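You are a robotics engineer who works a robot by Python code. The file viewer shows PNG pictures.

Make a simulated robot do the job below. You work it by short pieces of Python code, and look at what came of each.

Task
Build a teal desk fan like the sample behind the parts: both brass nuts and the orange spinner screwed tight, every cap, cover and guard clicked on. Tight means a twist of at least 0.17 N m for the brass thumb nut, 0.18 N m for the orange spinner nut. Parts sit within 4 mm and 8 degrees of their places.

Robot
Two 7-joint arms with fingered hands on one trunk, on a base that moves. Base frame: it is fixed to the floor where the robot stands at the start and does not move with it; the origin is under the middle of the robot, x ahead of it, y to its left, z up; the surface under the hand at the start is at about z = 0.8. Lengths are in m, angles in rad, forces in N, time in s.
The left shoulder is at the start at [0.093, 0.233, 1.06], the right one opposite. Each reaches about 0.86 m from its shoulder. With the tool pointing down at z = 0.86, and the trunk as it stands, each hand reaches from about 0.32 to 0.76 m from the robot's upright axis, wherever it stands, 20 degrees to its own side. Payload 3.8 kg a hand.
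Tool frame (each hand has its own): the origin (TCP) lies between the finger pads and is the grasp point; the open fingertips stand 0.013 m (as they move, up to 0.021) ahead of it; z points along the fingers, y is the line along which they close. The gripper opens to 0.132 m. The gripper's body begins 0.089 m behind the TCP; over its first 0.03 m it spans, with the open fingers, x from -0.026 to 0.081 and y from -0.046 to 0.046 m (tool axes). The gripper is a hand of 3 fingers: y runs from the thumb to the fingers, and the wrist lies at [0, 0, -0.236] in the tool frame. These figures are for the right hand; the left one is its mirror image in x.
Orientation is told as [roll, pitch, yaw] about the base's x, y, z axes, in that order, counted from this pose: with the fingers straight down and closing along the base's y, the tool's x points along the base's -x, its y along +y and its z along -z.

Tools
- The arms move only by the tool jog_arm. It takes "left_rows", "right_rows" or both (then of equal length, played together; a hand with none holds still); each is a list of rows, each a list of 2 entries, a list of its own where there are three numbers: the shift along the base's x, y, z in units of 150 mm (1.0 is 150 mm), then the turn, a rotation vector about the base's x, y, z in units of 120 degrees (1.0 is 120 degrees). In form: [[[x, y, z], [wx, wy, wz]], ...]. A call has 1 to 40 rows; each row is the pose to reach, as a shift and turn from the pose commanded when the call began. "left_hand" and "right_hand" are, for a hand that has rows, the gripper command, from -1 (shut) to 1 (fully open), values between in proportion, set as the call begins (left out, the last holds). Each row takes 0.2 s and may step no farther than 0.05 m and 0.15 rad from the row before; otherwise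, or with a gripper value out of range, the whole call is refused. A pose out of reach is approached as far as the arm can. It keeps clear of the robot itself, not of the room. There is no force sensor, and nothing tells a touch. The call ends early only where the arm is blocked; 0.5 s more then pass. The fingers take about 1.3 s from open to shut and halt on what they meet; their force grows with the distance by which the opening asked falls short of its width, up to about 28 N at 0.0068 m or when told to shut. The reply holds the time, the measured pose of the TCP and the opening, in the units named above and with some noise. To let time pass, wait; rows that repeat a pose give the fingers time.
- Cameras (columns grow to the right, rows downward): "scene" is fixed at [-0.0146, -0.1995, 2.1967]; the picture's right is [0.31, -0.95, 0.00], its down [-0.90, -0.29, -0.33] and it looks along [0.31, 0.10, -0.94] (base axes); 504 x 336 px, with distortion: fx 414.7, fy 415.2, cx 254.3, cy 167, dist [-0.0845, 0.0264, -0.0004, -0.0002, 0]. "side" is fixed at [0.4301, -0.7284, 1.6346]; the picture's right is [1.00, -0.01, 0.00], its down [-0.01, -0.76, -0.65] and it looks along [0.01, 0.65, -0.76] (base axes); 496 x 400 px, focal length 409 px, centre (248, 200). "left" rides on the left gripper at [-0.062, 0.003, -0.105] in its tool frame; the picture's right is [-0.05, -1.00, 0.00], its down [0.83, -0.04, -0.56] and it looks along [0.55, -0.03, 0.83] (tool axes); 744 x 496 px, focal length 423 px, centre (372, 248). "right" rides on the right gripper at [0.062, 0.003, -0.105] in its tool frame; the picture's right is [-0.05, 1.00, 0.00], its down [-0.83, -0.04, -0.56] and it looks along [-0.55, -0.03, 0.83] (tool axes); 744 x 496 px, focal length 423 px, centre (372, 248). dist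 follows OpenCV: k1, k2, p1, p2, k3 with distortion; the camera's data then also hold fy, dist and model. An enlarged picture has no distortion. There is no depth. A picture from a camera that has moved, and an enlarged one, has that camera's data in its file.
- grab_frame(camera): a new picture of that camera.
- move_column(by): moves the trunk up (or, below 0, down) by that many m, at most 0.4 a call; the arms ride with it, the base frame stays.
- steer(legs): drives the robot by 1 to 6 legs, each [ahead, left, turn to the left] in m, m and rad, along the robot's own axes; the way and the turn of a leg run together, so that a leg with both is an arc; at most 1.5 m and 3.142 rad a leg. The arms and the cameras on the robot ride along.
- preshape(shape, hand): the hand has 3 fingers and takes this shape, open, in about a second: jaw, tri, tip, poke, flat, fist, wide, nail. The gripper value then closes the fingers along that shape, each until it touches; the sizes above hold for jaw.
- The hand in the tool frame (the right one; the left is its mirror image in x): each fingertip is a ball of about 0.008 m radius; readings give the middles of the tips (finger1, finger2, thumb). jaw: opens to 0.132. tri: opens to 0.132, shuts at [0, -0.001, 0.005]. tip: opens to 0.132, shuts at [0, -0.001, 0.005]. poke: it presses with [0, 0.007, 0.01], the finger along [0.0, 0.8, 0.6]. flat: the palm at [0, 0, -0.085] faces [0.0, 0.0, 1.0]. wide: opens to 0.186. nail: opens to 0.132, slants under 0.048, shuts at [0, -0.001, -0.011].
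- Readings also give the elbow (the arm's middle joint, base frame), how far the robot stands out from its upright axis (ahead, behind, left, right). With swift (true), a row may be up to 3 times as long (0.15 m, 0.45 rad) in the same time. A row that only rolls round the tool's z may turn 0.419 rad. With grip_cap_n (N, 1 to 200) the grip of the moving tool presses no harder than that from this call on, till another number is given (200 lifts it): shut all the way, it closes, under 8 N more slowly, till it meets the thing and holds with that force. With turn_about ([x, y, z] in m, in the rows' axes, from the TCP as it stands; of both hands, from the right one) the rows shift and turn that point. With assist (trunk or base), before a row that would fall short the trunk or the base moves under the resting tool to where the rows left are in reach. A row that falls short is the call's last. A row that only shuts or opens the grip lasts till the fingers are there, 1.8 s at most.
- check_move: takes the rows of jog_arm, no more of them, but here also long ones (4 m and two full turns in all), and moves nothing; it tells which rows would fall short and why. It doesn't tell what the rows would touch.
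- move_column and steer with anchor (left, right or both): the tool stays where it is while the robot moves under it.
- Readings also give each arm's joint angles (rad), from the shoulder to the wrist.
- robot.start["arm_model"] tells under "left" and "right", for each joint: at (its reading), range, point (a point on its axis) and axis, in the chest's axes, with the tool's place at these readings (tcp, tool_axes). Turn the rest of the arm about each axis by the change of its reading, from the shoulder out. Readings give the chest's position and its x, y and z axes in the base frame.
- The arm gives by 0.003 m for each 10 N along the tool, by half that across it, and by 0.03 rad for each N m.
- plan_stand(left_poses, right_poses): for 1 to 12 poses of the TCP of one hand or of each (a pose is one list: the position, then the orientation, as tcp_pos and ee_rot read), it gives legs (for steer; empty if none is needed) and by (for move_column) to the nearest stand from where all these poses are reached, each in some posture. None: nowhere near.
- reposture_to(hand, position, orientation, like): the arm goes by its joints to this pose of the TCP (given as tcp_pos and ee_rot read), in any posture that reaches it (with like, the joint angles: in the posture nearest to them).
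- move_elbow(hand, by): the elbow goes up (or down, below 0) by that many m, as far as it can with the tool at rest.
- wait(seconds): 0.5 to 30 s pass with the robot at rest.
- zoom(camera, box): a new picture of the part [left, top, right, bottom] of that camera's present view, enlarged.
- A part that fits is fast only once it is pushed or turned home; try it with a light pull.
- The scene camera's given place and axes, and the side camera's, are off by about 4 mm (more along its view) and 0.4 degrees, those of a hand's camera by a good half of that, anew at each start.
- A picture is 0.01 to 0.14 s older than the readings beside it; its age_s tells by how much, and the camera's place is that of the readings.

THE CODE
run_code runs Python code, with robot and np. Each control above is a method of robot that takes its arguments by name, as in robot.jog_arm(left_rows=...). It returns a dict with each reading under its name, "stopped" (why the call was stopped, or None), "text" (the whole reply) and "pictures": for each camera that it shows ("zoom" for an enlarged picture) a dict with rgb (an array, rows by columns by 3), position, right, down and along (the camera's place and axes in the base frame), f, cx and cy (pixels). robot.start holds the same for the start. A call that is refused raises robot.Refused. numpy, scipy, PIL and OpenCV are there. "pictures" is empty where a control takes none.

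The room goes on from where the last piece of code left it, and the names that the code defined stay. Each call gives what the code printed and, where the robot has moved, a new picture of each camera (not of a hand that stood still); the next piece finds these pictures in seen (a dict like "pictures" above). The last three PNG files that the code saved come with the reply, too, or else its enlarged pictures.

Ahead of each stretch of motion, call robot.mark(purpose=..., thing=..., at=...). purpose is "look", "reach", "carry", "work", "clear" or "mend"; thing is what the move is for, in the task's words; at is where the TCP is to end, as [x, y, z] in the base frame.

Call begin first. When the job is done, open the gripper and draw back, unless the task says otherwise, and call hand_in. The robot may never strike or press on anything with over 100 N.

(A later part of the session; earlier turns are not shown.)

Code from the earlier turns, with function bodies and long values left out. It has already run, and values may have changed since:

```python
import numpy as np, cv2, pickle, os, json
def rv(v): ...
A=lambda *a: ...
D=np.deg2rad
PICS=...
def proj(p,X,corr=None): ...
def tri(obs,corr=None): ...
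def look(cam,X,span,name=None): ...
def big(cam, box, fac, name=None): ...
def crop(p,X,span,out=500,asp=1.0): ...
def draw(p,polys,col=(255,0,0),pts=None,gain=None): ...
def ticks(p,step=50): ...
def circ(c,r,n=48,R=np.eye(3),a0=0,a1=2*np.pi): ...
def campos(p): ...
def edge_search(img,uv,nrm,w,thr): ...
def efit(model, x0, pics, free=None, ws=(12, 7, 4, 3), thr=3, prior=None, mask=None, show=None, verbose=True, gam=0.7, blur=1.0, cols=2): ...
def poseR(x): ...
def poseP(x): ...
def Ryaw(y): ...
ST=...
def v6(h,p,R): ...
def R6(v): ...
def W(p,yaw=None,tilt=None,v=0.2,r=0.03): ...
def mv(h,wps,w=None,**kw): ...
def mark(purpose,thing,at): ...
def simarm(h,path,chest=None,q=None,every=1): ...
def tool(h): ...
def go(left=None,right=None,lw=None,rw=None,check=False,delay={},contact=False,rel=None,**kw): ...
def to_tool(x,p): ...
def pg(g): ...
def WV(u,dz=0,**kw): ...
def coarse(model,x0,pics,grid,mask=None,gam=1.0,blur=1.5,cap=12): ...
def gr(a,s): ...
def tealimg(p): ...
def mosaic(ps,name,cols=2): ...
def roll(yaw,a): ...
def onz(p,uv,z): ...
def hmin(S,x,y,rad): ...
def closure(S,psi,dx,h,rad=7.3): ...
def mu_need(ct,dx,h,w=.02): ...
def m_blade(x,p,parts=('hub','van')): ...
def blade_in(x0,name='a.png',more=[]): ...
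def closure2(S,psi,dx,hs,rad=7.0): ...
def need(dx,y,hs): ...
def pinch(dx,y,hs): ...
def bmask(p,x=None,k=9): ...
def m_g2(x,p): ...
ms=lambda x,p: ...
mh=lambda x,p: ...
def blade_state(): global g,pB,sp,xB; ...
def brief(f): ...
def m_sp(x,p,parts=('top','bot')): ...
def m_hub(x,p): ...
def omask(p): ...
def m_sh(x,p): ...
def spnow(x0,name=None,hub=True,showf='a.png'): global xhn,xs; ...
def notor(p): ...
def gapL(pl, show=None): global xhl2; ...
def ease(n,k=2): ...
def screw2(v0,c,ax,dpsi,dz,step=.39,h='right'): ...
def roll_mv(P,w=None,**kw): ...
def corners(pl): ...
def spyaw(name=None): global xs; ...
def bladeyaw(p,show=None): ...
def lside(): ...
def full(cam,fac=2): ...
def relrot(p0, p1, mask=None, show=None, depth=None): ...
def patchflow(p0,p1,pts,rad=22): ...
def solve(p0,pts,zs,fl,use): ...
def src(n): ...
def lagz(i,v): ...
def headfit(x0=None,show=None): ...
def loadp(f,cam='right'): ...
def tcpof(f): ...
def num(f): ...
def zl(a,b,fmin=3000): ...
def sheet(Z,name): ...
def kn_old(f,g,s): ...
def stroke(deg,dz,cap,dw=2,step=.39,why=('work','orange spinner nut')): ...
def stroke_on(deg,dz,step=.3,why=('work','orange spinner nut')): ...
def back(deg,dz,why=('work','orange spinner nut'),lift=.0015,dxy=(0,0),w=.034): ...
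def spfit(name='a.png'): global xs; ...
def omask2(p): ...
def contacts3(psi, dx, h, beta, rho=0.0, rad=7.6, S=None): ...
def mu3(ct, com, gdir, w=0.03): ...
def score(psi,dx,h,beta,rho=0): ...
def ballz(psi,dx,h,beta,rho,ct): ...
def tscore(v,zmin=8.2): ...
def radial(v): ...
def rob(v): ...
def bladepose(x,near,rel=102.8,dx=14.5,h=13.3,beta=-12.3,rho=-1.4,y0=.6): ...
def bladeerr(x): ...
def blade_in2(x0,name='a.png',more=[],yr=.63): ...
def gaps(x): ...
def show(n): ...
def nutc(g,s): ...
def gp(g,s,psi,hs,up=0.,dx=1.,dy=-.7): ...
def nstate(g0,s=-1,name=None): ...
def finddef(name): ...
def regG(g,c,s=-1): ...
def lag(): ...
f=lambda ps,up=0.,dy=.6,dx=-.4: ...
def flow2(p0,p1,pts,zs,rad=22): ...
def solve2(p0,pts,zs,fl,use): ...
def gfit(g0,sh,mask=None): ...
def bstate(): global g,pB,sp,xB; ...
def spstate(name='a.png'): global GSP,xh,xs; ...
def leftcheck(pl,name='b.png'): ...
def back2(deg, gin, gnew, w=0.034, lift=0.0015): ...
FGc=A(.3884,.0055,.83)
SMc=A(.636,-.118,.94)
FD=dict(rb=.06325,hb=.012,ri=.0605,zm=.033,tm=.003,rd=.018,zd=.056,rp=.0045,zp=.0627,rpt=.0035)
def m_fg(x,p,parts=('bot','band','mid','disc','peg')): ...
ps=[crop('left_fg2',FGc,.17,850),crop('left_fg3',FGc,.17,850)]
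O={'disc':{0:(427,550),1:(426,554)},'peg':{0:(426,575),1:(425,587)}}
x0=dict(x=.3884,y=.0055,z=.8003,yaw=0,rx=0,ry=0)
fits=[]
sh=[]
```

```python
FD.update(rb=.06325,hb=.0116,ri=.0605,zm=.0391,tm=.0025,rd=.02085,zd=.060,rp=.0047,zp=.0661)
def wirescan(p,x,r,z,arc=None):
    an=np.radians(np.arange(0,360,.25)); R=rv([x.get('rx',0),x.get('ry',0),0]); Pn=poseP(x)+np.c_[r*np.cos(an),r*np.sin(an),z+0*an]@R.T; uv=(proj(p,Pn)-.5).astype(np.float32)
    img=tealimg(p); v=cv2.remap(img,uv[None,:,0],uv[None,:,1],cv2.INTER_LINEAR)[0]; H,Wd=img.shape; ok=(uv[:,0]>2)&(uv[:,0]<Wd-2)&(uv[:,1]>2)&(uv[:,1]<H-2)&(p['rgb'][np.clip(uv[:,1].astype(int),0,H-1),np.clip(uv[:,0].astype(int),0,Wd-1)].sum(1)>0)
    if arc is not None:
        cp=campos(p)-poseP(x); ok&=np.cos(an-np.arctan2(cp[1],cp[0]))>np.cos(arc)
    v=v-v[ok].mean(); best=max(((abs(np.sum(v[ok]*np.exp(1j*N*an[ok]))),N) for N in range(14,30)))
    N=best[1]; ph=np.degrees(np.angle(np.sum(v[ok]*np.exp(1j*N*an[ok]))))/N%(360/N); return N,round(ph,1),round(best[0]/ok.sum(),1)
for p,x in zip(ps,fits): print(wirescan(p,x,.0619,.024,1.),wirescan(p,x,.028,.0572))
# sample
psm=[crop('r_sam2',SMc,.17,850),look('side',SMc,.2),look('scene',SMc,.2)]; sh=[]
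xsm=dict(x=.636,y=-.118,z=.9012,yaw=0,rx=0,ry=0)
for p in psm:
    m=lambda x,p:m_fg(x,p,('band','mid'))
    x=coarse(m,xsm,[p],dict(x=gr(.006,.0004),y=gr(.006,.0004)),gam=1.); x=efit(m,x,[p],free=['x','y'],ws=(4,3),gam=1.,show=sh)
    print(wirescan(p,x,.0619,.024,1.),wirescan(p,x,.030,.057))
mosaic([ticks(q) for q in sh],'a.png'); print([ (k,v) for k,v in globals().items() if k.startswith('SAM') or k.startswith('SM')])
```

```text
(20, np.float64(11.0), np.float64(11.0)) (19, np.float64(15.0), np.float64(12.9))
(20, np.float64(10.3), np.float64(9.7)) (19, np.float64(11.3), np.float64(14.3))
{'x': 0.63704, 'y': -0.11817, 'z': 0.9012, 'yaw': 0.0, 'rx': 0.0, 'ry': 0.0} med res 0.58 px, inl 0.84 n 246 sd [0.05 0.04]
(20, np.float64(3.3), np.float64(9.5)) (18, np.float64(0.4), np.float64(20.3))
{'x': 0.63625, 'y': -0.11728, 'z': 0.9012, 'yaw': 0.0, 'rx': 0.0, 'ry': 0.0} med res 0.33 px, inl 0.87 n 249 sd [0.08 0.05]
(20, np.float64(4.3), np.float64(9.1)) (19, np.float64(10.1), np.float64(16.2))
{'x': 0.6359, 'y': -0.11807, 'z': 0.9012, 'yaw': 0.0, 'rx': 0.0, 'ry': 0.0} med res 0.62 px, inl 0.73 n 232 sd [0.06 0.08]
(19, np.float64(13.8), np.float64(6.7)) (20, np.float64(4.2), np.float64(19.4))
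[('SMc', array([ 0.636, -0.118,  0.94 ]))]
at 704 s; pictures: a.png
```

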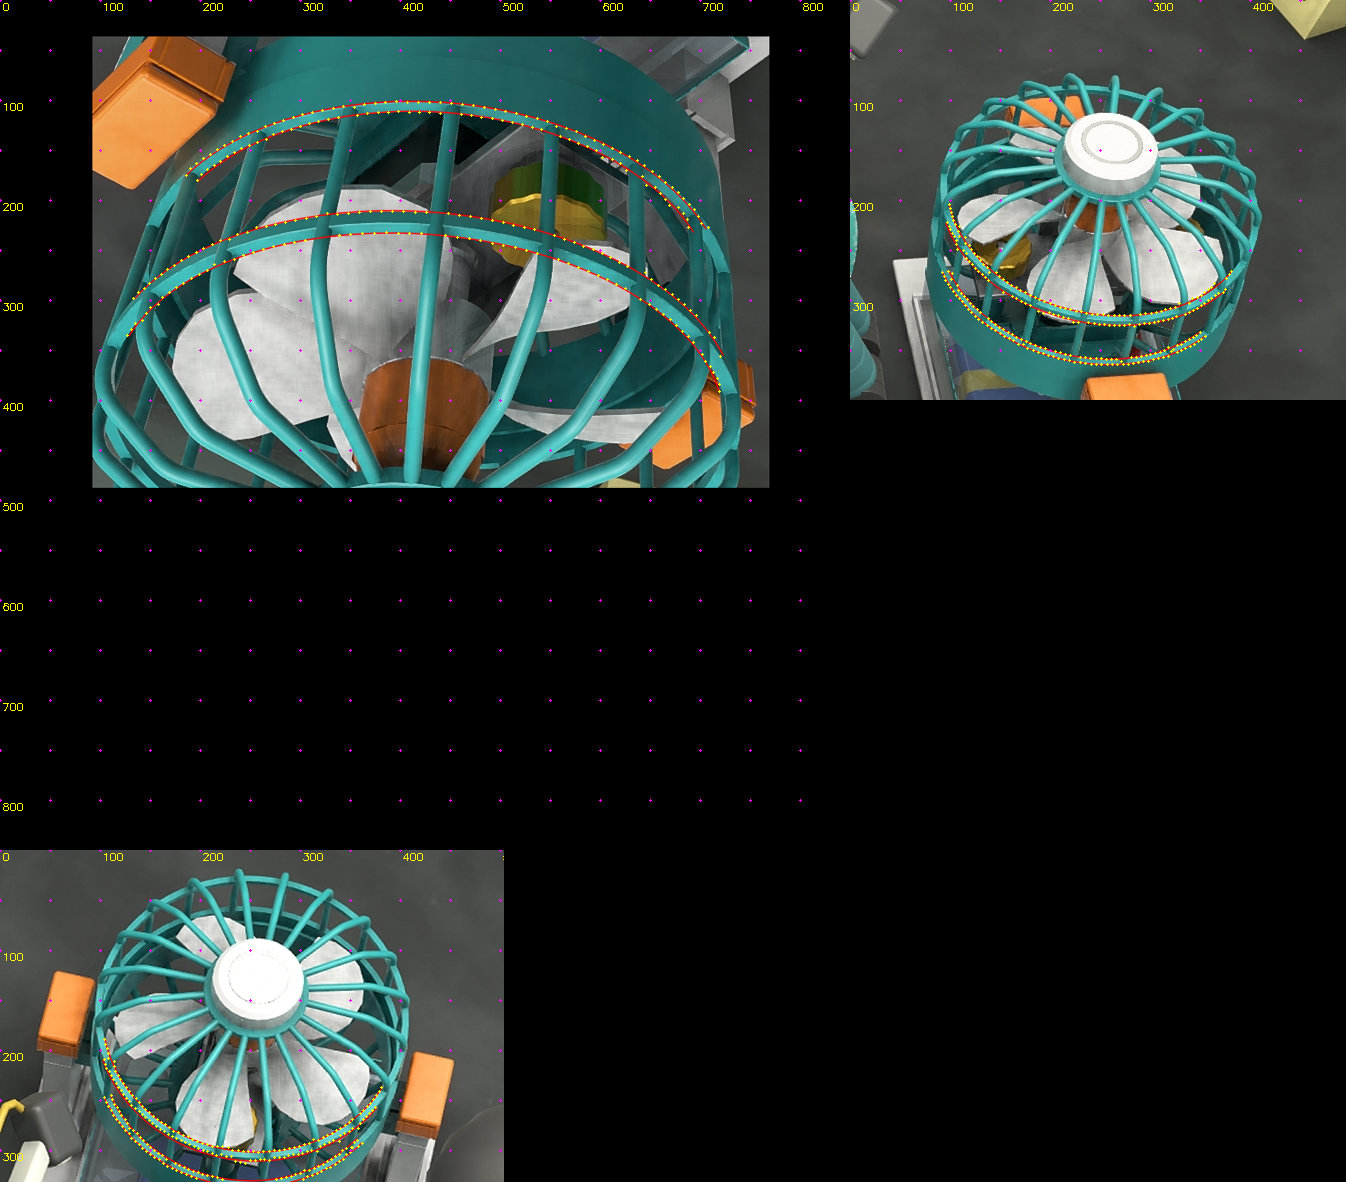

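```python
p=psm[2]; c1=onz(p,(66,157),.9125); c2=onz(p,(427,238),.9125); print(c1,c2,'sample yaw',np.degrees(np.arctan2(*(c1-c2)[1::-1]))-90)
FG0=dict(x=.3886,y=.0050,z=.8003,yaw=0,rx=0,ry=0); yw=D(-84)
def fgpose(x,yw,h=.038,y0=-.0004):
    Q=rv([x['rx'],x['ry'],0]); R=Q@Ryaw(yw)@rv([-D(0),0,0]); v=v6('right',poseP(x),R); v[3]+=2*np.pi*np.round((yw-v[3])/(2*np.pi)); v[4:]+=roll(yw,D(.45)); v[:3]=poseP(x)+Q[:,2]*h-R6(v)@A(0,y0,.0045); return v
vg=fgpose(FG0,yw); print(vg,[(vg[:3]+R6(vg)@A(*t)).round(4) for t in ((.012,.071,.005),(-.012,.071,.005),(0,-.072,.004))])
ur=ST['cmd']['right'].copy(); ul=ST['cmd']['left'].copy(); print(ul)
LP2=A(.525,.22,.98)
wl=[W(ul[:3]+A(0,.008,.035),v=.12,r=.015),W(A(.49,-.04,.965),r=.05,v=.23),W(LP2,v=.23)]
wr=[W(ur[:3]+A(0,0,.042),v=.1,r=.02),W(A(.43,-.10,.985),D(-86),v=.2,r=.05),WV(vg,.075,v=.2,r=.025),WV(vg,.028,v=.1)]
P=go(left=wl,right=wr,check=True,delay={'right':1})
for a,b in zip(P['left'],P['right']): print(a[:3].round(3),b[:3].round(3),np.degrees(b[3]).round(),np.linalg.norm(a[:3]-b[:3]).round(3))
q=simarm('right',np.vstack([P['right'][::3],vg[None]])); q=simarm('left',P['left'][::4])
```

```text
[ 0.6298 -0.0421  0.9125] [ 0.6413 -0.1938  0.9125] sample yaw 4.312827757361987
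[ 0.389   0.005   0.8428 -1.4661  0.0008 -0.0078] [array([0.4584, 0.0244, 0.8384]), array([0.4609, 0.0005, 0.8384]), array([ 0.3174, -0.0025,  0.8382])]
[ 0.467  -0.1385  0.8932 -0.0542 -0.7497  0.0413]
14 rows: every row is in reach
left fingertips at the last pose, as now bent (base frame): [[0.538, 0.238, 0.956], [0.514, 0.239, 0.956], [0.523, 0.195, 0.999]]
right fingertips at the last pose, as now bent (base frame): [[0.413, 0.02, 0.866], [0.414, -0.004, 0.866], [0.361, 0.003, 0.866]]
[ 0.467 -0.137  0.9  ] [ 0.475 -0.241  0.95 ] -89.0 0.116
[ 0.467 -0.132  0.92 ] [ 0.475 -0.241  0.956] -89.0 0.115
[ 0.473 -0.105  0.938] [ 0.475 -0.241  0.974] -89.0 0.14
[ 0.483 -0.064  0.954] [ 0.47  -0.227  0.991] -89.0 0.167
[ 0.492 -0.021  0.965] [ 0.459 -0.192  0.99 ] -88.0 0.176
[0.499 0.024 0.969] [ 0.448 -0.157  0.988] -87.0 0.188
[0.505 0.069 0.971] [ 0.436 -0.121  0.984] -86.0 0.202
[0.511 0.114 0.974] [ 0.424 -0.087  0.974] -86.0 0.219
[0.517 0.159 0.976] [ 0.413 -0.055  0.956] -85.0 0.239
[0.521 0.193 0.978] [ 0.401 -0.025  0.937] -85.0 0.252
[0.524 0.213 0.98 ] [ 0.391 -0.001  0.916] -84.0 0.26
[0.525 0.22  0.98 ] [0.389 0.005 0.894] -84.0 0.268
[0.525 0.22  0.98 ] [0.389 0.005 0.877] -84.0 0.274
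[0.525 0.22  0.98 ] [0.389 0.005 0.871] -84.0 0.277
[ 0.475 -0.241  0.95 ] -89 [ 2.32  1.73 -1.33  2.45  2.06 -1.6   1.32] err 0.0000 0.000 [ 0.38 -0.52  1.16]
[ 0.47  -0.227  0.991] -89 [ 2.36  1.67 -1.22  2.39  2.17 -1.69  1.38] err 0.0000 0.000 [ 0.39 -0.51  1.17]
[ 0.436 -0.121  0.984] -86 [ 2.42  1.25 -1.18  2.39  2.17 -1.59  1.75] err 0.0000 0.000 [ 0.48 -0.42  1.2 ]
[ 0.401 -0.025  0.937] -85 [ 2.41  0.85 -1.26  2.33  2.01 -1.47  2.02] err 0.0000 0.000 [ 0.53 -0.29  1.19]
[0.389 0.005 0.877] -84 [ 2.34  0.68 -1.37  2.32  1.82 -1.39  2.12] err 0.0000 0.000 [ 0.54 -0.25  1.16]
[0.389 0.005 0.843] -84 [ 2.28  0.65 -1.44  2.33  1.71 -1.36  2.16] err 0.0000 0.000 [ 0.55 -0.24  1.14]
[ 0.467 -0.137  0.9  ] -3 [ 2.02  0.78 -1.27  2.17 -1.6   0.82  0.14] err 0.0000 0.000 [0.49 0.32 1.07]
[ 0.492 -0.021  0.965] -3 [ 1.98  1.17 -1.08  2.21 -1.16  0.94 -0.26] err 0.0000 0.000 [0.43 0.43 1.1 ]
[0.517 0.159 0.976] -3 [ 1.71  1.64 -0.91  2.07 -0.74  1.18 -0.9 ] err 0.0000 0.000 [0.3  0.51 1.11]
[0.525 0.22  0.98 ] -3 [ 1.65  1.73 -0.91  1.95 -0.66  1.3  -1.1 ] err 0.0000 0.000 [0.27 0.52 1.12]
at 704 s; pictures: scene, side
```

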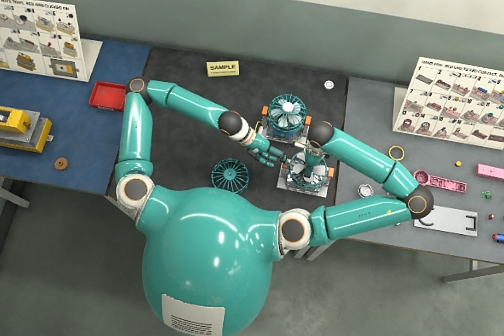

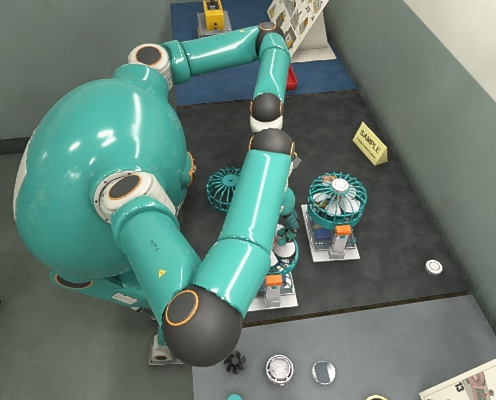

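```python
ST['con']['left']=False; mark('reach','front guard',vg)
r=go(left=wl,right=wr,delay={'right':1},rw=.132)
def fgfit(x0,name='a.png',parts=('band','mid','disc','peg'),free=('x','y','z'),rng=.003,box=(100,0,660,400),mask=None,more=[]):
    p=big('right',list(box),2); sh=[]; m=lambda x,p:m_fg(x,p,parts)
    x=coarse(m,x0,[p],dict(x=gr(rng,.0003),y=gr(rng,.0003),z=gr(.002,.001)),mask,gam=1.)
    x=efit(m,x,[p],free=list(free),ws=(5,4,3,3),gam=1.,show=sh,mask=mask,prior=dict(rx=.03,ry=.03,z=.003))
    if name: mosaic(sh+more,name)
    pg(to_tool(x,p)); return x,p
xF,pF=fgfit(FG0,parts=('mid','disc','peg'))
```

```text
t 706.8 left p [0.5249 0.2208 0.9797] yaw -3.22 tilt [-42.93   2.47] | meas-cmd mm [-0.2  1.3 -0.5] deg [-0.19  0.04  0.17] | w 0.0444 tips [[-0.0123, 0.0297, 0.0048], [0.0125, 0.0299, 0.0056], [-0.0002, -0.0305, 0.0037]] q [1.641, 1.731, -0.876, 1.941, -0.656, 1.312, -1.098]
t 706.8 right p [0.3885 0.0051 0.8707] yaw -84.07 tilt [-0.03 -0.29] | meas-cmd mm [-0.7  0.1 -0.2] deg [-0.11 -0.13  0.27] | w 0.1319 tips [[0.0114, 0.0745, 0.0049], [-0.0118, 0.0738, 0.0055], [0.0, -0.0744, 0.0042]] q [2.532, 0.7, -1.562, 2.323, 1.892, -1.189, 2.068]
{'x': 0.38897, 'y': 0.00557, 'z': 0.79902, 'yaw': 0.0, 'rx': 0.0, 'ry': 0.0} med res 0.74 px, inl 0.74 n 126 sd [0.04 0.04 0.08]
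in hand mm [ 0.48  0.14 71.63] axis tilt deg [-0.06  0.28] x-axis [-0.1034  0.9946  0.005 ]
at 707 s; pictures: scene, right, left, side, a.png
```

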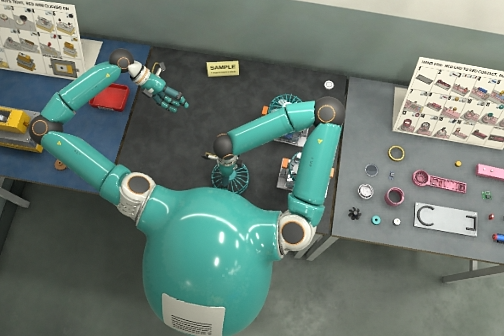

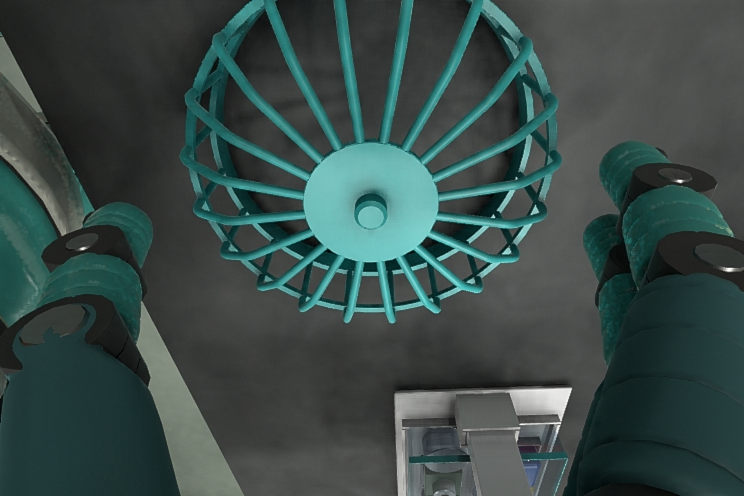

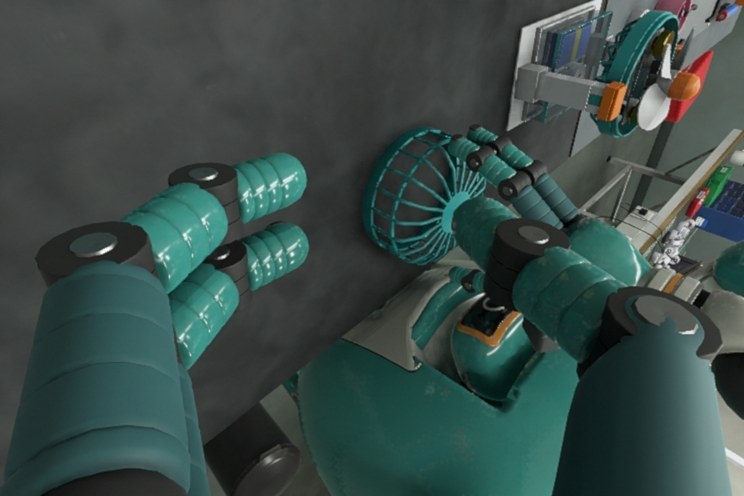

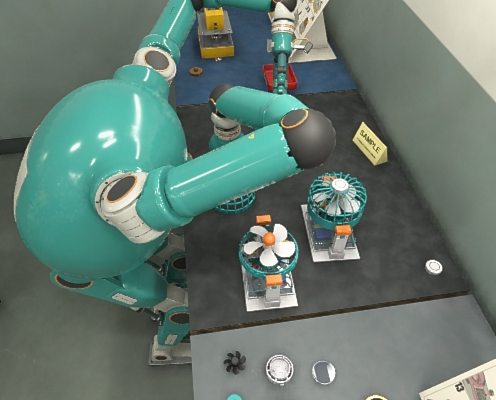

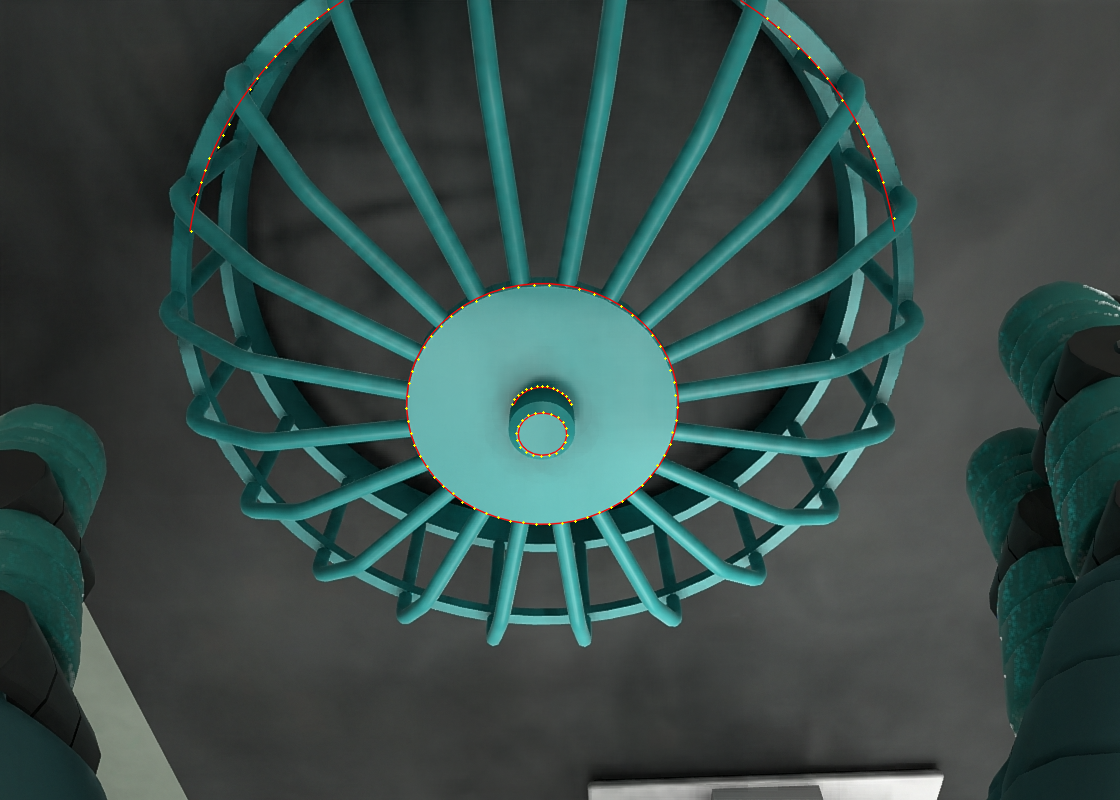

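```python
def m_fg2(x,p,parts=('mid','band','disc','peg','ib')):
    R=poseR(x); c=poseP(x); g=lambda k:x.get(k,FD[k]); w=R[:,2]; v=R.T@(campos(p)-c); a=p.setdefault('_vis',{}).setdefault('fgb',np.arctan2(v[1],v[0])); o=[]
    if 'mid' in parts: o+=[circ(c+w*g('zm'),g('rb'),110,R,a+.9,a+2*np.pi-.9)]
    if 'band' in parts: o+=[circ(c+w*g('hb'),g('ri'),80,R,a+1.2,a+2*np.pi-1.2),circ(c+w*g('hb'),g('rb'),80,R,a+1.2,a+2*np.pi-1.2)]
    if 'ib' in parts: o+=[circ(c,g('ri'),60,R,a+1.2,a+2.5),circ(c,g('ri'),60,R,a-2.5,a-1.2)]
    if 'disc' in parts: o.append(circ(c+w*g('zd'),g('rd'),60,R))
    if 'peg' in parts: o+=[circ(c+w*g('zp'),g('rpt'),20,R),circ(c+w*g('zd'),g('rp'),14,R,a-1.2,a+1.2)]
    return o
sh=[]; x=efit(m_fg2,dict(xF,**FD),[pF],free=['x','y','z','zm','hb','zd','zp','ri','rpt'],ws=(4,3,3),gam=1.,show=sh,prior=dict(ri=.001))
an=np.radians(np.arange(0,360,.25)); Pn=poseP(xF)+np.c_[.03*np.cos(an),.03*np.sin(an),.057+0*an]; uv=(proj(pF,Pn)-.5).astype(np.float32); v=cv2.remap(pF['rgb'][...,1].astype(np.float32),uv[None,:,0],uv[None,:,1],cv2.INTER_LINEAR)[0]
from scipy.signal import find_peaks
from scipy.ndimage import gaussian_filter1d
pk=find_peaks(gaussian_filter1d(v,6,mode='wrap'),prominence=25)[0]; print(np.degrees(an[pk]).round(1),len(pk)); print((np.degrees(an[pk])%18).round(1))
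mosaic(sh+[look('left',A(.476,-.24,.88),.22)],'a.png')
```

```text
{'x': 0.38899, 'y': 0.00544, 'z': 0.79863, 'yaw': 0.0, 'rx': 0.0, 'ry': 0.0, 'rb': 0.06325, 'hb': 0.01338, 'ri': 0.06064, 'zm': 0.03886, 'tm': 0.0025, 'rd': 0.02085, 'zd': 0.06021, 'rp': 0.0047, 'zp': 0.06645, 'rpt': 0.00376} med res 0.60 px, inl 0.79 n 378 sd [0.02 0.05 0.25 0.26 0.22 0.27 0.28 0.09 0.06]
[  8.8  27.   45.2  63.8  82.5 101.2 120.  138.5 157.  175.5 193.3 211.3 229.  239.3 263.8 280.8 305.  332.8 350.8] 19
[ 8.8  9.   9.2  9.8 10.5 11.2 12.  12.5 13.  13.5 13.3 13.3 13.   5.3 11.8 10.8 17.   8.8  8.8]
scaled a.png 0.966
at 707 s; pictures: a.png
```

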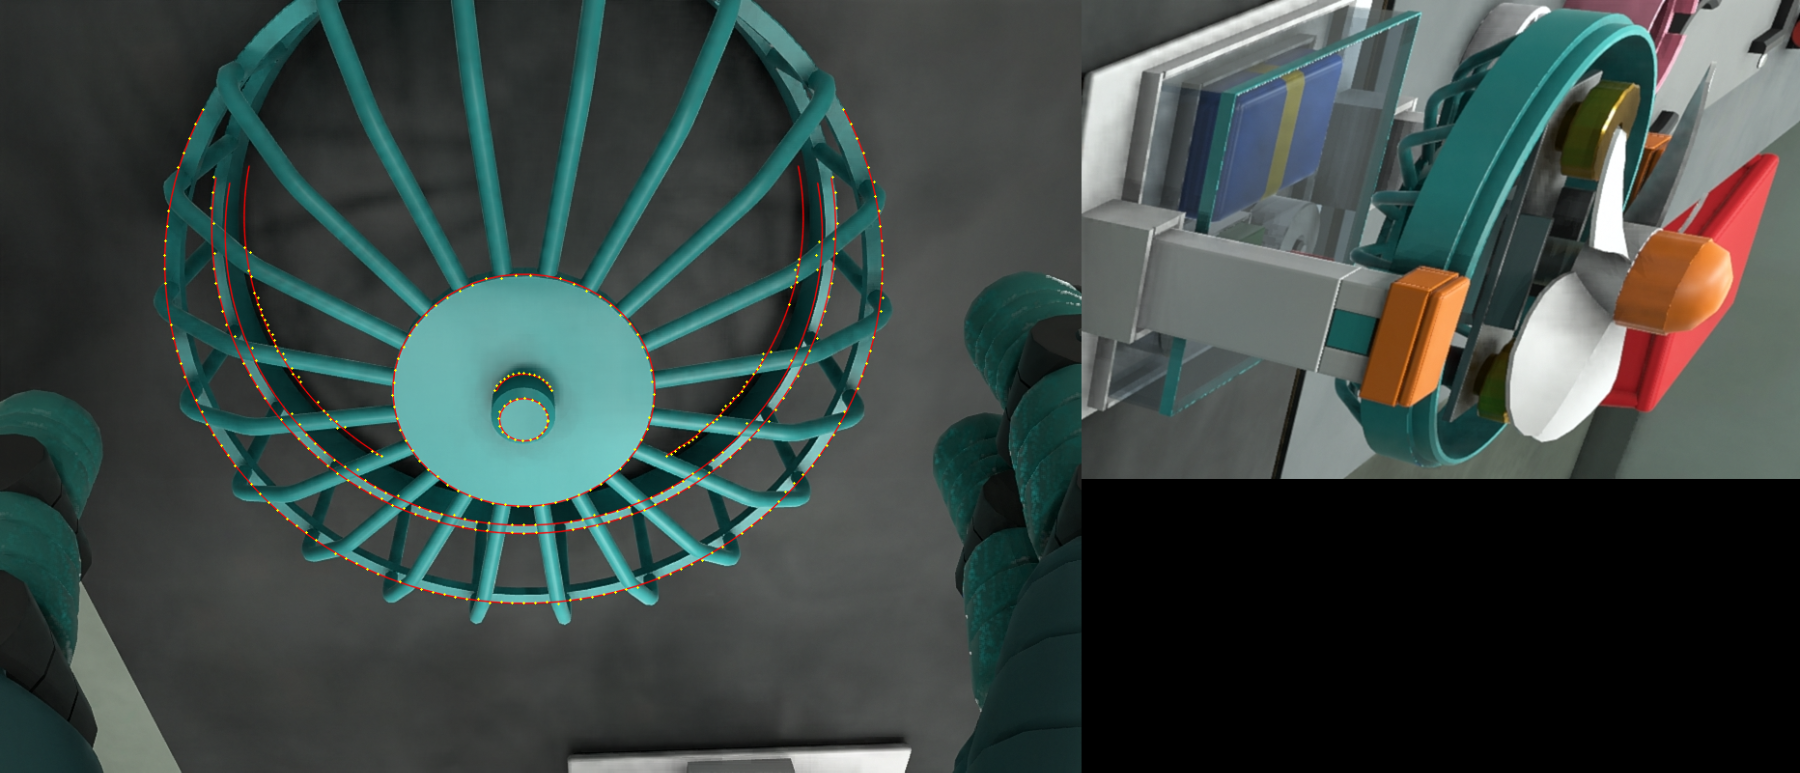

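```python
u=ST['cmd']['right'].copy(); v=u.copy(); v[:3]+=R6(u)@A(.0003,.0004,0); v[2]-=.0287
r=mv('right',[WV(v,.012,v=.08,r=.003),WV(v,v=.05)])
xF,pF=fgfit(dict(xF),parts=('disc','peg'),name=None)
def fgfit2(x0,name='a.png',free=('x','y','z','rx','ry'),rng=.002,more=[],parts=('mid','disc','peg')):
    p=big('right',[60,0,690,430],2); sh=[]; m=lambda x,p:m_fg2(x,p,parts)
    x=coarse(m,x0,[p],dict(x=gr(rng,.0002),y=gr(rng,.0002),z=gr(.002,.0005)),None,gam=1.)
    x=efit(m,x,[p],free=list(free),ws=(4,3,3),gam=1.,show=sh,prior=dict(rx=.03,ry=.03,z=.003))
    if name: mosaic(sh+more,name)
    pg(to_tool(x,p)); return x,p
FD.update(zm=.0389,zd=.0602,zp=.0664,rpt=.00376)
xF,pF=fgfit2(xF)
```

```text
t 708.0 right p [0.3892 0.0055 0.8419] yaw -84.08 tilt [-0.04 -0.25] | meas-cmd mm [ 1.  0. -0.] deg [-0.05 -0.02  0.12] | w 0.1319 tips [[0.0114, 0.0745, 0.0049], [-0.0118, 0.0738, 0.0055], [0.0, -0.0744, 0.0042]] q [2.491, 0.66, -1.628, 2.33, 1.794, -1.143, 2.108]
{'x': 0.38821, 'y': 0.00517, 'z': 0.79868, 'yaw': 0.0, 'rx': 0.0, 'ry': 0.0} med res 0.73 px, inl 0.77 n 95 sd [0.04 0.1  0.14]
in hand mm [-0.14 -1.16 43.26] axis tilt deg [-0.06  0.25] x-axis [-0.1031  0.9947  0.0044]
{'x': 0.38823, 'y': 0.00513, 'z': 0.79843, 'yaw': 0.0, 'rx': -0.00016, 'ry': -0.00134} med res 0.38 px, inl 0.87 n 182 sd [0.03 0.05 0.04 0.7  0.73]
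in hand mm [-0.19 -1.15 43.51] axis tilt deg [-0.05  0.17] x-axis [-0.1031  0.9947  0.0031]
at 708 s; pictures: scene, right, side, a.png
```

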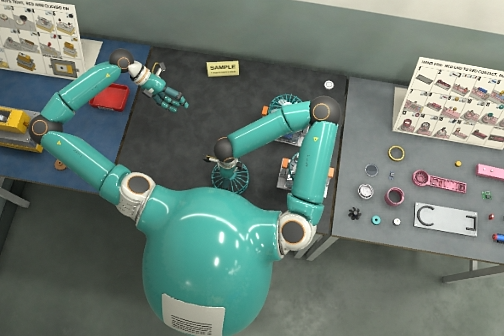

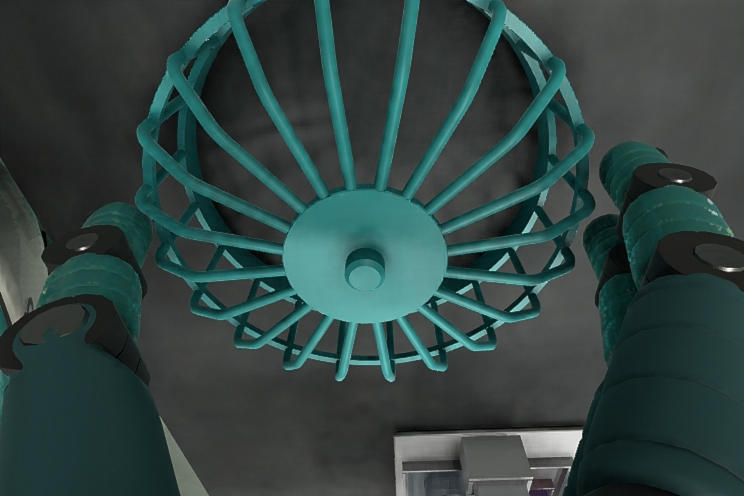

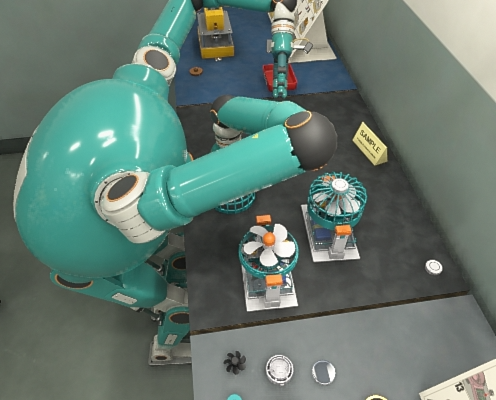

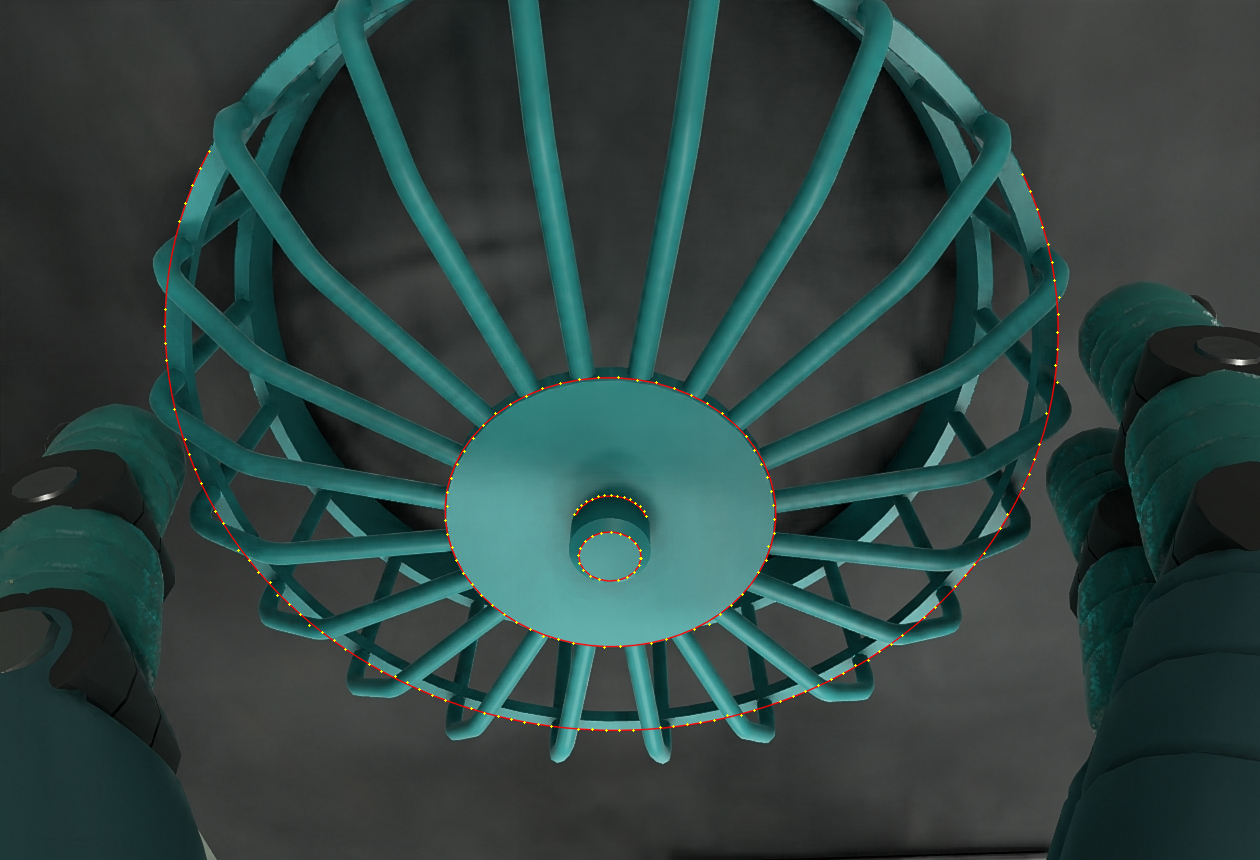

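```python
u=ST['cmd']['right'].copy(); u[2]-=.0006
r=mv('right',np.tile(u,(2,1)),.115,grip_cap_n=14,contact='right')
xF1,pF=fgfit2(xF,name='b.png')
mark('carry','front guard',A(.476,-.24,.944))
r=mv('right',np.array([u+A(0,0,z,0,0,0) for z in (.003,.011,.022,.03)]))
xF,pF=fgfit2(dict(xF1,z=xF1['z']+.03),more=[look('left',A(.389,.005,.86),.2)])
```

```text
t 710.2 right p [0.3875 0.0068 0.8405] yaw -84.08 tilt [-0.04 -0.14] | meas-cmd mm [-1.6  1.3 -0.9] deg [0.   0.   0.12] | w 0.1035 tips [[0.0127, 0.0587, 0.0065], [-0.012, 0.0598, 0.0051], [0.0, -0.061, 0.0042]] q [2.491, 0.654, -1.628, 2.33, 1.792, -1.141, 2.115]
{'x': 0.3864, 'y': 0.00491, 'z': 0.79954, 'yaw': 0.0, 'rx': 0.01186, 'ry': 0.0015} med res 0.98 px, inl 0.64 n 92 sd [0.07 0.14 0.11 1.48 1.87]
in hand mm [-1.74 -1.42 40.92] axis tilt deg [-0.74  0.15] x-axis [-0.1031  0.9947  0.0039]
t 711.5 right p [0.3892 0.0054 0.8714] yaw -84.08 tilt [-0.04 -0.23] | meas-cmd mm [ 0.2 -0.4  0.2] deg [-0.02  0.01  0.07] | w 0.116 tips [[0.012, 0.0662, 0.0072], [-0.0119, 0.0654, 0.0053], [0.0003, -0.0691, 0.0029]] q [2.529, 0.698, -1.566, 2.32, 1.888, -1.187, 2.066]
{'x': 0.38476, 'y': 0.0069, 'z': 0.83019, 'yaw': 0.0, 'rx': 0.01068, 'ry': -0.00805} med res 0.92 px, inl 0.67 n 76 sd [0.07 0.12 0.1  1.79 1.61]
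scaled a.png 0.898
in hand mm [ 2.05 -4.43 41.2 ] axis tilt deg [-0.62 -0.29] x-axis [-0.1031  0.9947 -0.004 ]
at 712 s; pictures: scene, right, side, b.png, a.png
```

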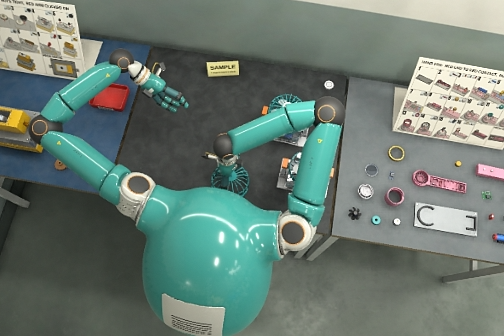

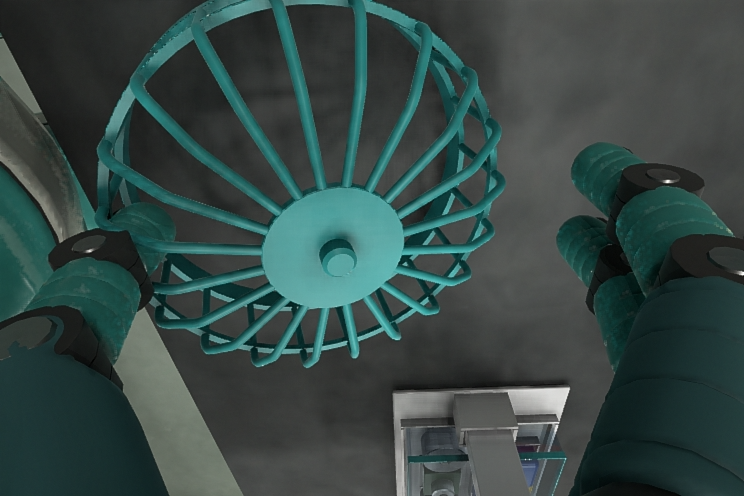

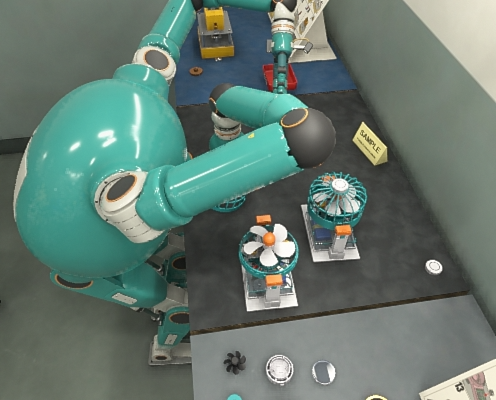

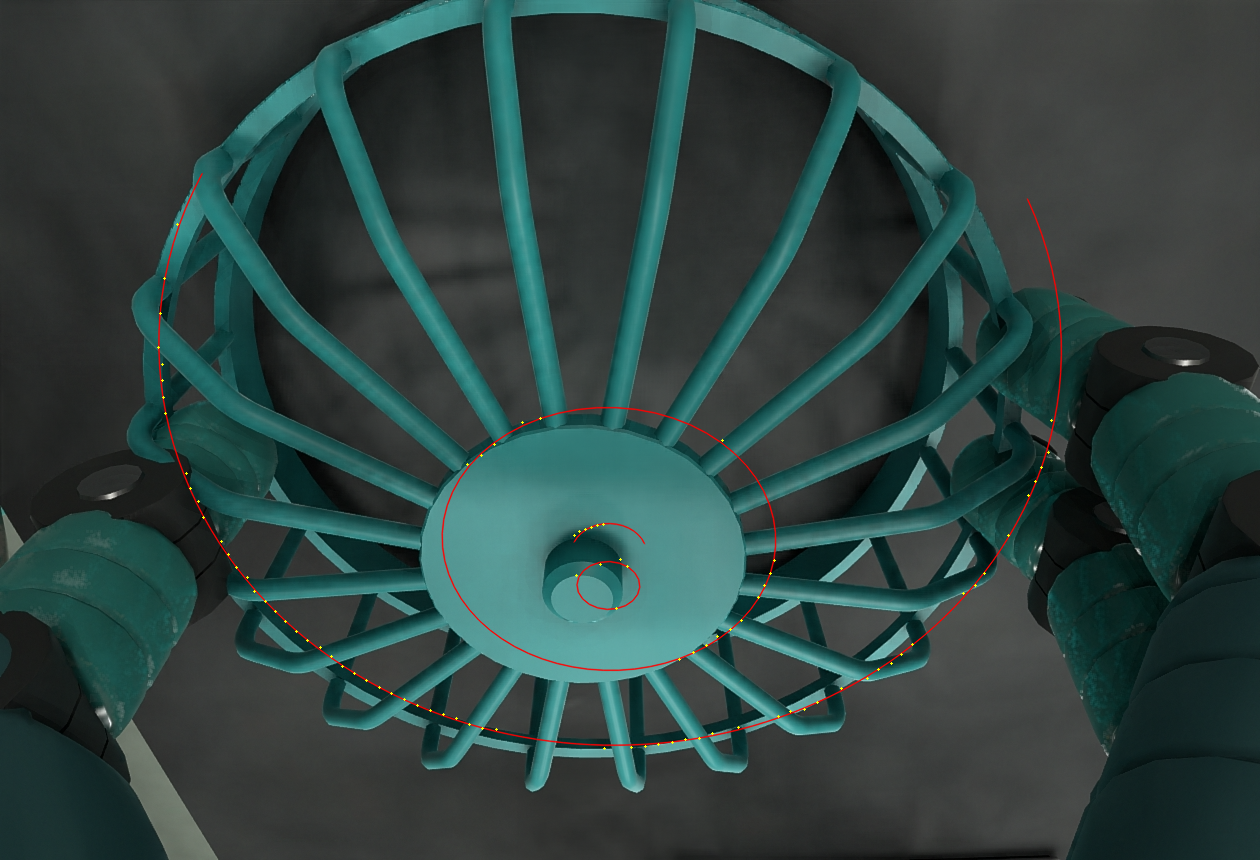

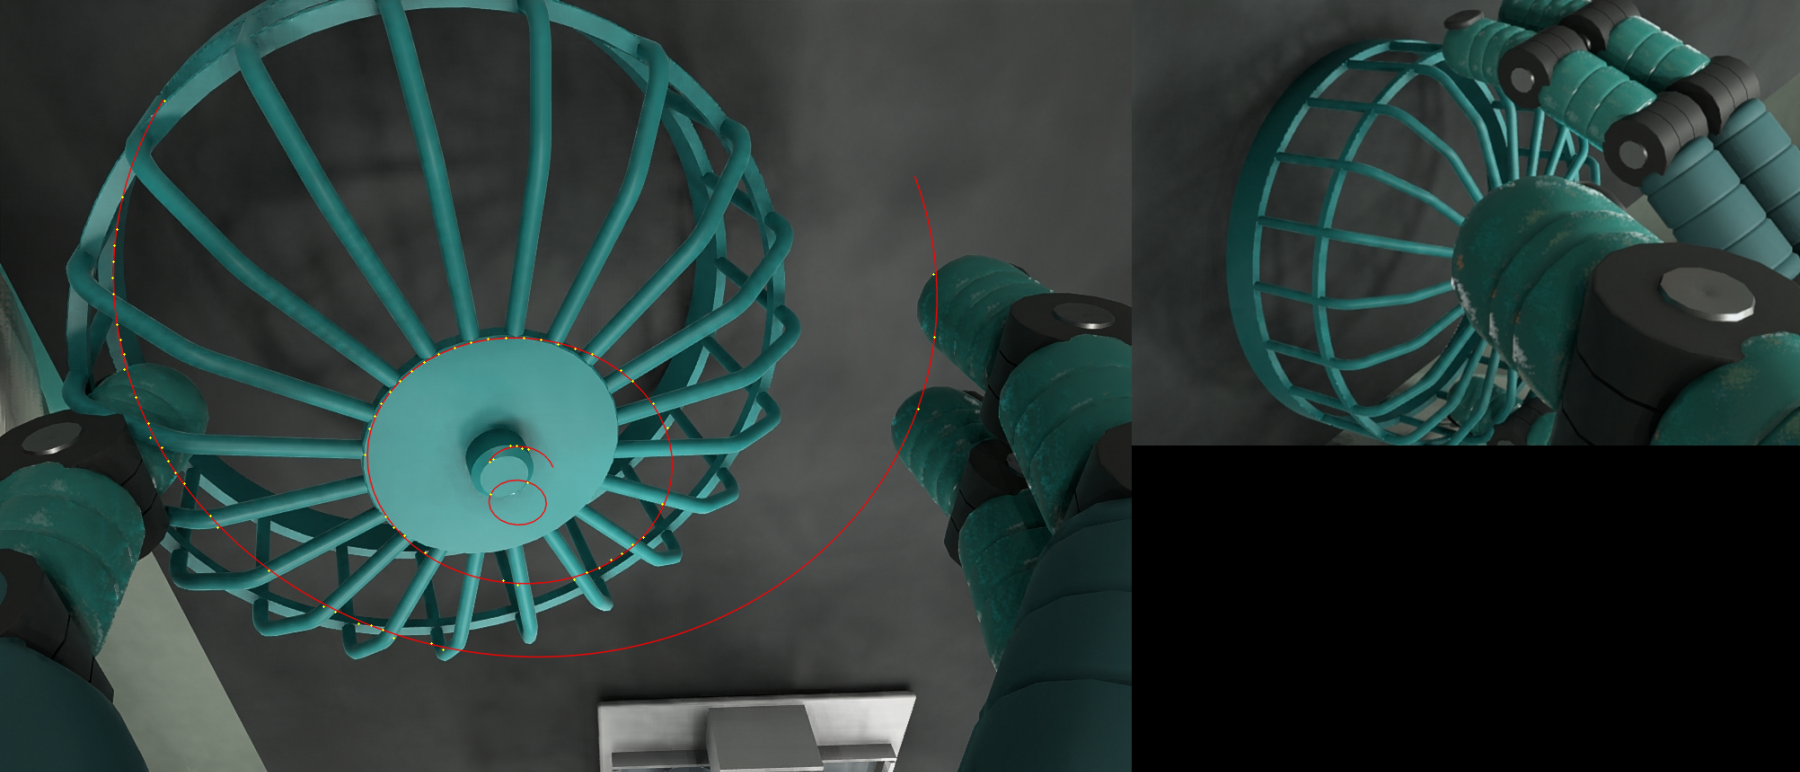

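```python
p=pF; W_,H_=p['rgb'].shape[1],p['rgb'].shape[0]; print(W_,H_)
k=1/.898
obs={'disc':(491*k,446*k),'peg':(504*k,474*k)}
def guess(x):
    R=poseR(x); return np.r_[proj(p,poseP(x)+R[:,2]*FD['zd']),proj(p,poseP(x)+R[:,2]*FD['zp'])]
best=None; m=lambda x,p:m_fg2(x,p,('mid','disc','peg'))
for ry in (.15,.2,.25):
  for rx in (-.06,0,.06):
    for zd in (.868,.872,.876):
        c=onz(p,obs['disc'],zd); x=dict(rx=rx,ry=ry,yaw=0); R=poseR(x); o=c-R[:,2]*FD['zd']; x.update(x=o[0],y=o[1],z=o[2])
        x=efit(m,x,[p],free=['x','y','z','rx','ry'],ws=(12,7,4,3),gam=1.,verbose=False,prior=dict(rx=.2,ry=.2))
        img=cv2.GaussianBlur(p['rgb'].astype(np.float32),(0,0),1.); L=[proj(p,Q) for Q in m(x,p)]; uv=np.concatenate(L); tg=np.concatenate([np.gradient(l,axis=0) for l in L]); tg/=np.linalg.norm(tg,axis=1,keepdims=True); d,ok=edge_search(img,uv,np.stack([-tg[:,1],tg[:,0]],1),3,3); sc=np.sum(ok&(abs(d)<1))
        if best is None or sc>best[0]: best=(sc,x)
sh=[]; xT=efit(m,best[1],[p],free=['x','y','z','rx','ry'],ws=(4,3),gam=1.,show=sh,prior=dict(rx=.2,ry=.2)); print(np.degrees([xT['rx'],xT['ry']]))
B_=circ(poseP(xT),.06325,72,poseR(xT)); print('lowest',B_[B_[:,2].argmin()],'highest',B_[B_[:,2].argmax()])
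tp,R=tool('right'); 
for t in ST['r']['right_fingertips']:
    q=poseR(xT).T@(tp+R@np.array(t)-poseP(xT))*1000; print('tip r,az,z',np.hypot(q[0],q[1]).round(1),np.degrees(np.arctan2(q[1],q[0])).round(1),q[2].round(1))
mosaic(sh+[look('right',tp+R@A(0,-.06,0),.06),look('side',poseP(xT)+A(0,0,.02),.2)],'a.png')
```

```text
1260 860
{'rx': -0.00079, 'ry': 0.28241, 'yaw': 0.0, 'x': 0.36304, 'y': -0.00168, 'z': 0.81648} med res 0.39 px, inl 0.81 n 185 sd [0.04 0.06 0.06 0.86 0.9 ]
[-0.0452 16.1811]
lowest [ 0.4238 -0.0017  0.7989] highest [ 0.3023 -0.0017  0.8341]
tip r,az,z 78.2 19.2 71.4
tip r,az,z 74.9 1.4 73.7
tip r,az,z 55.3 179.8 37.8
scaled a.png 0.898
at 712 s; pictures: a.png
```

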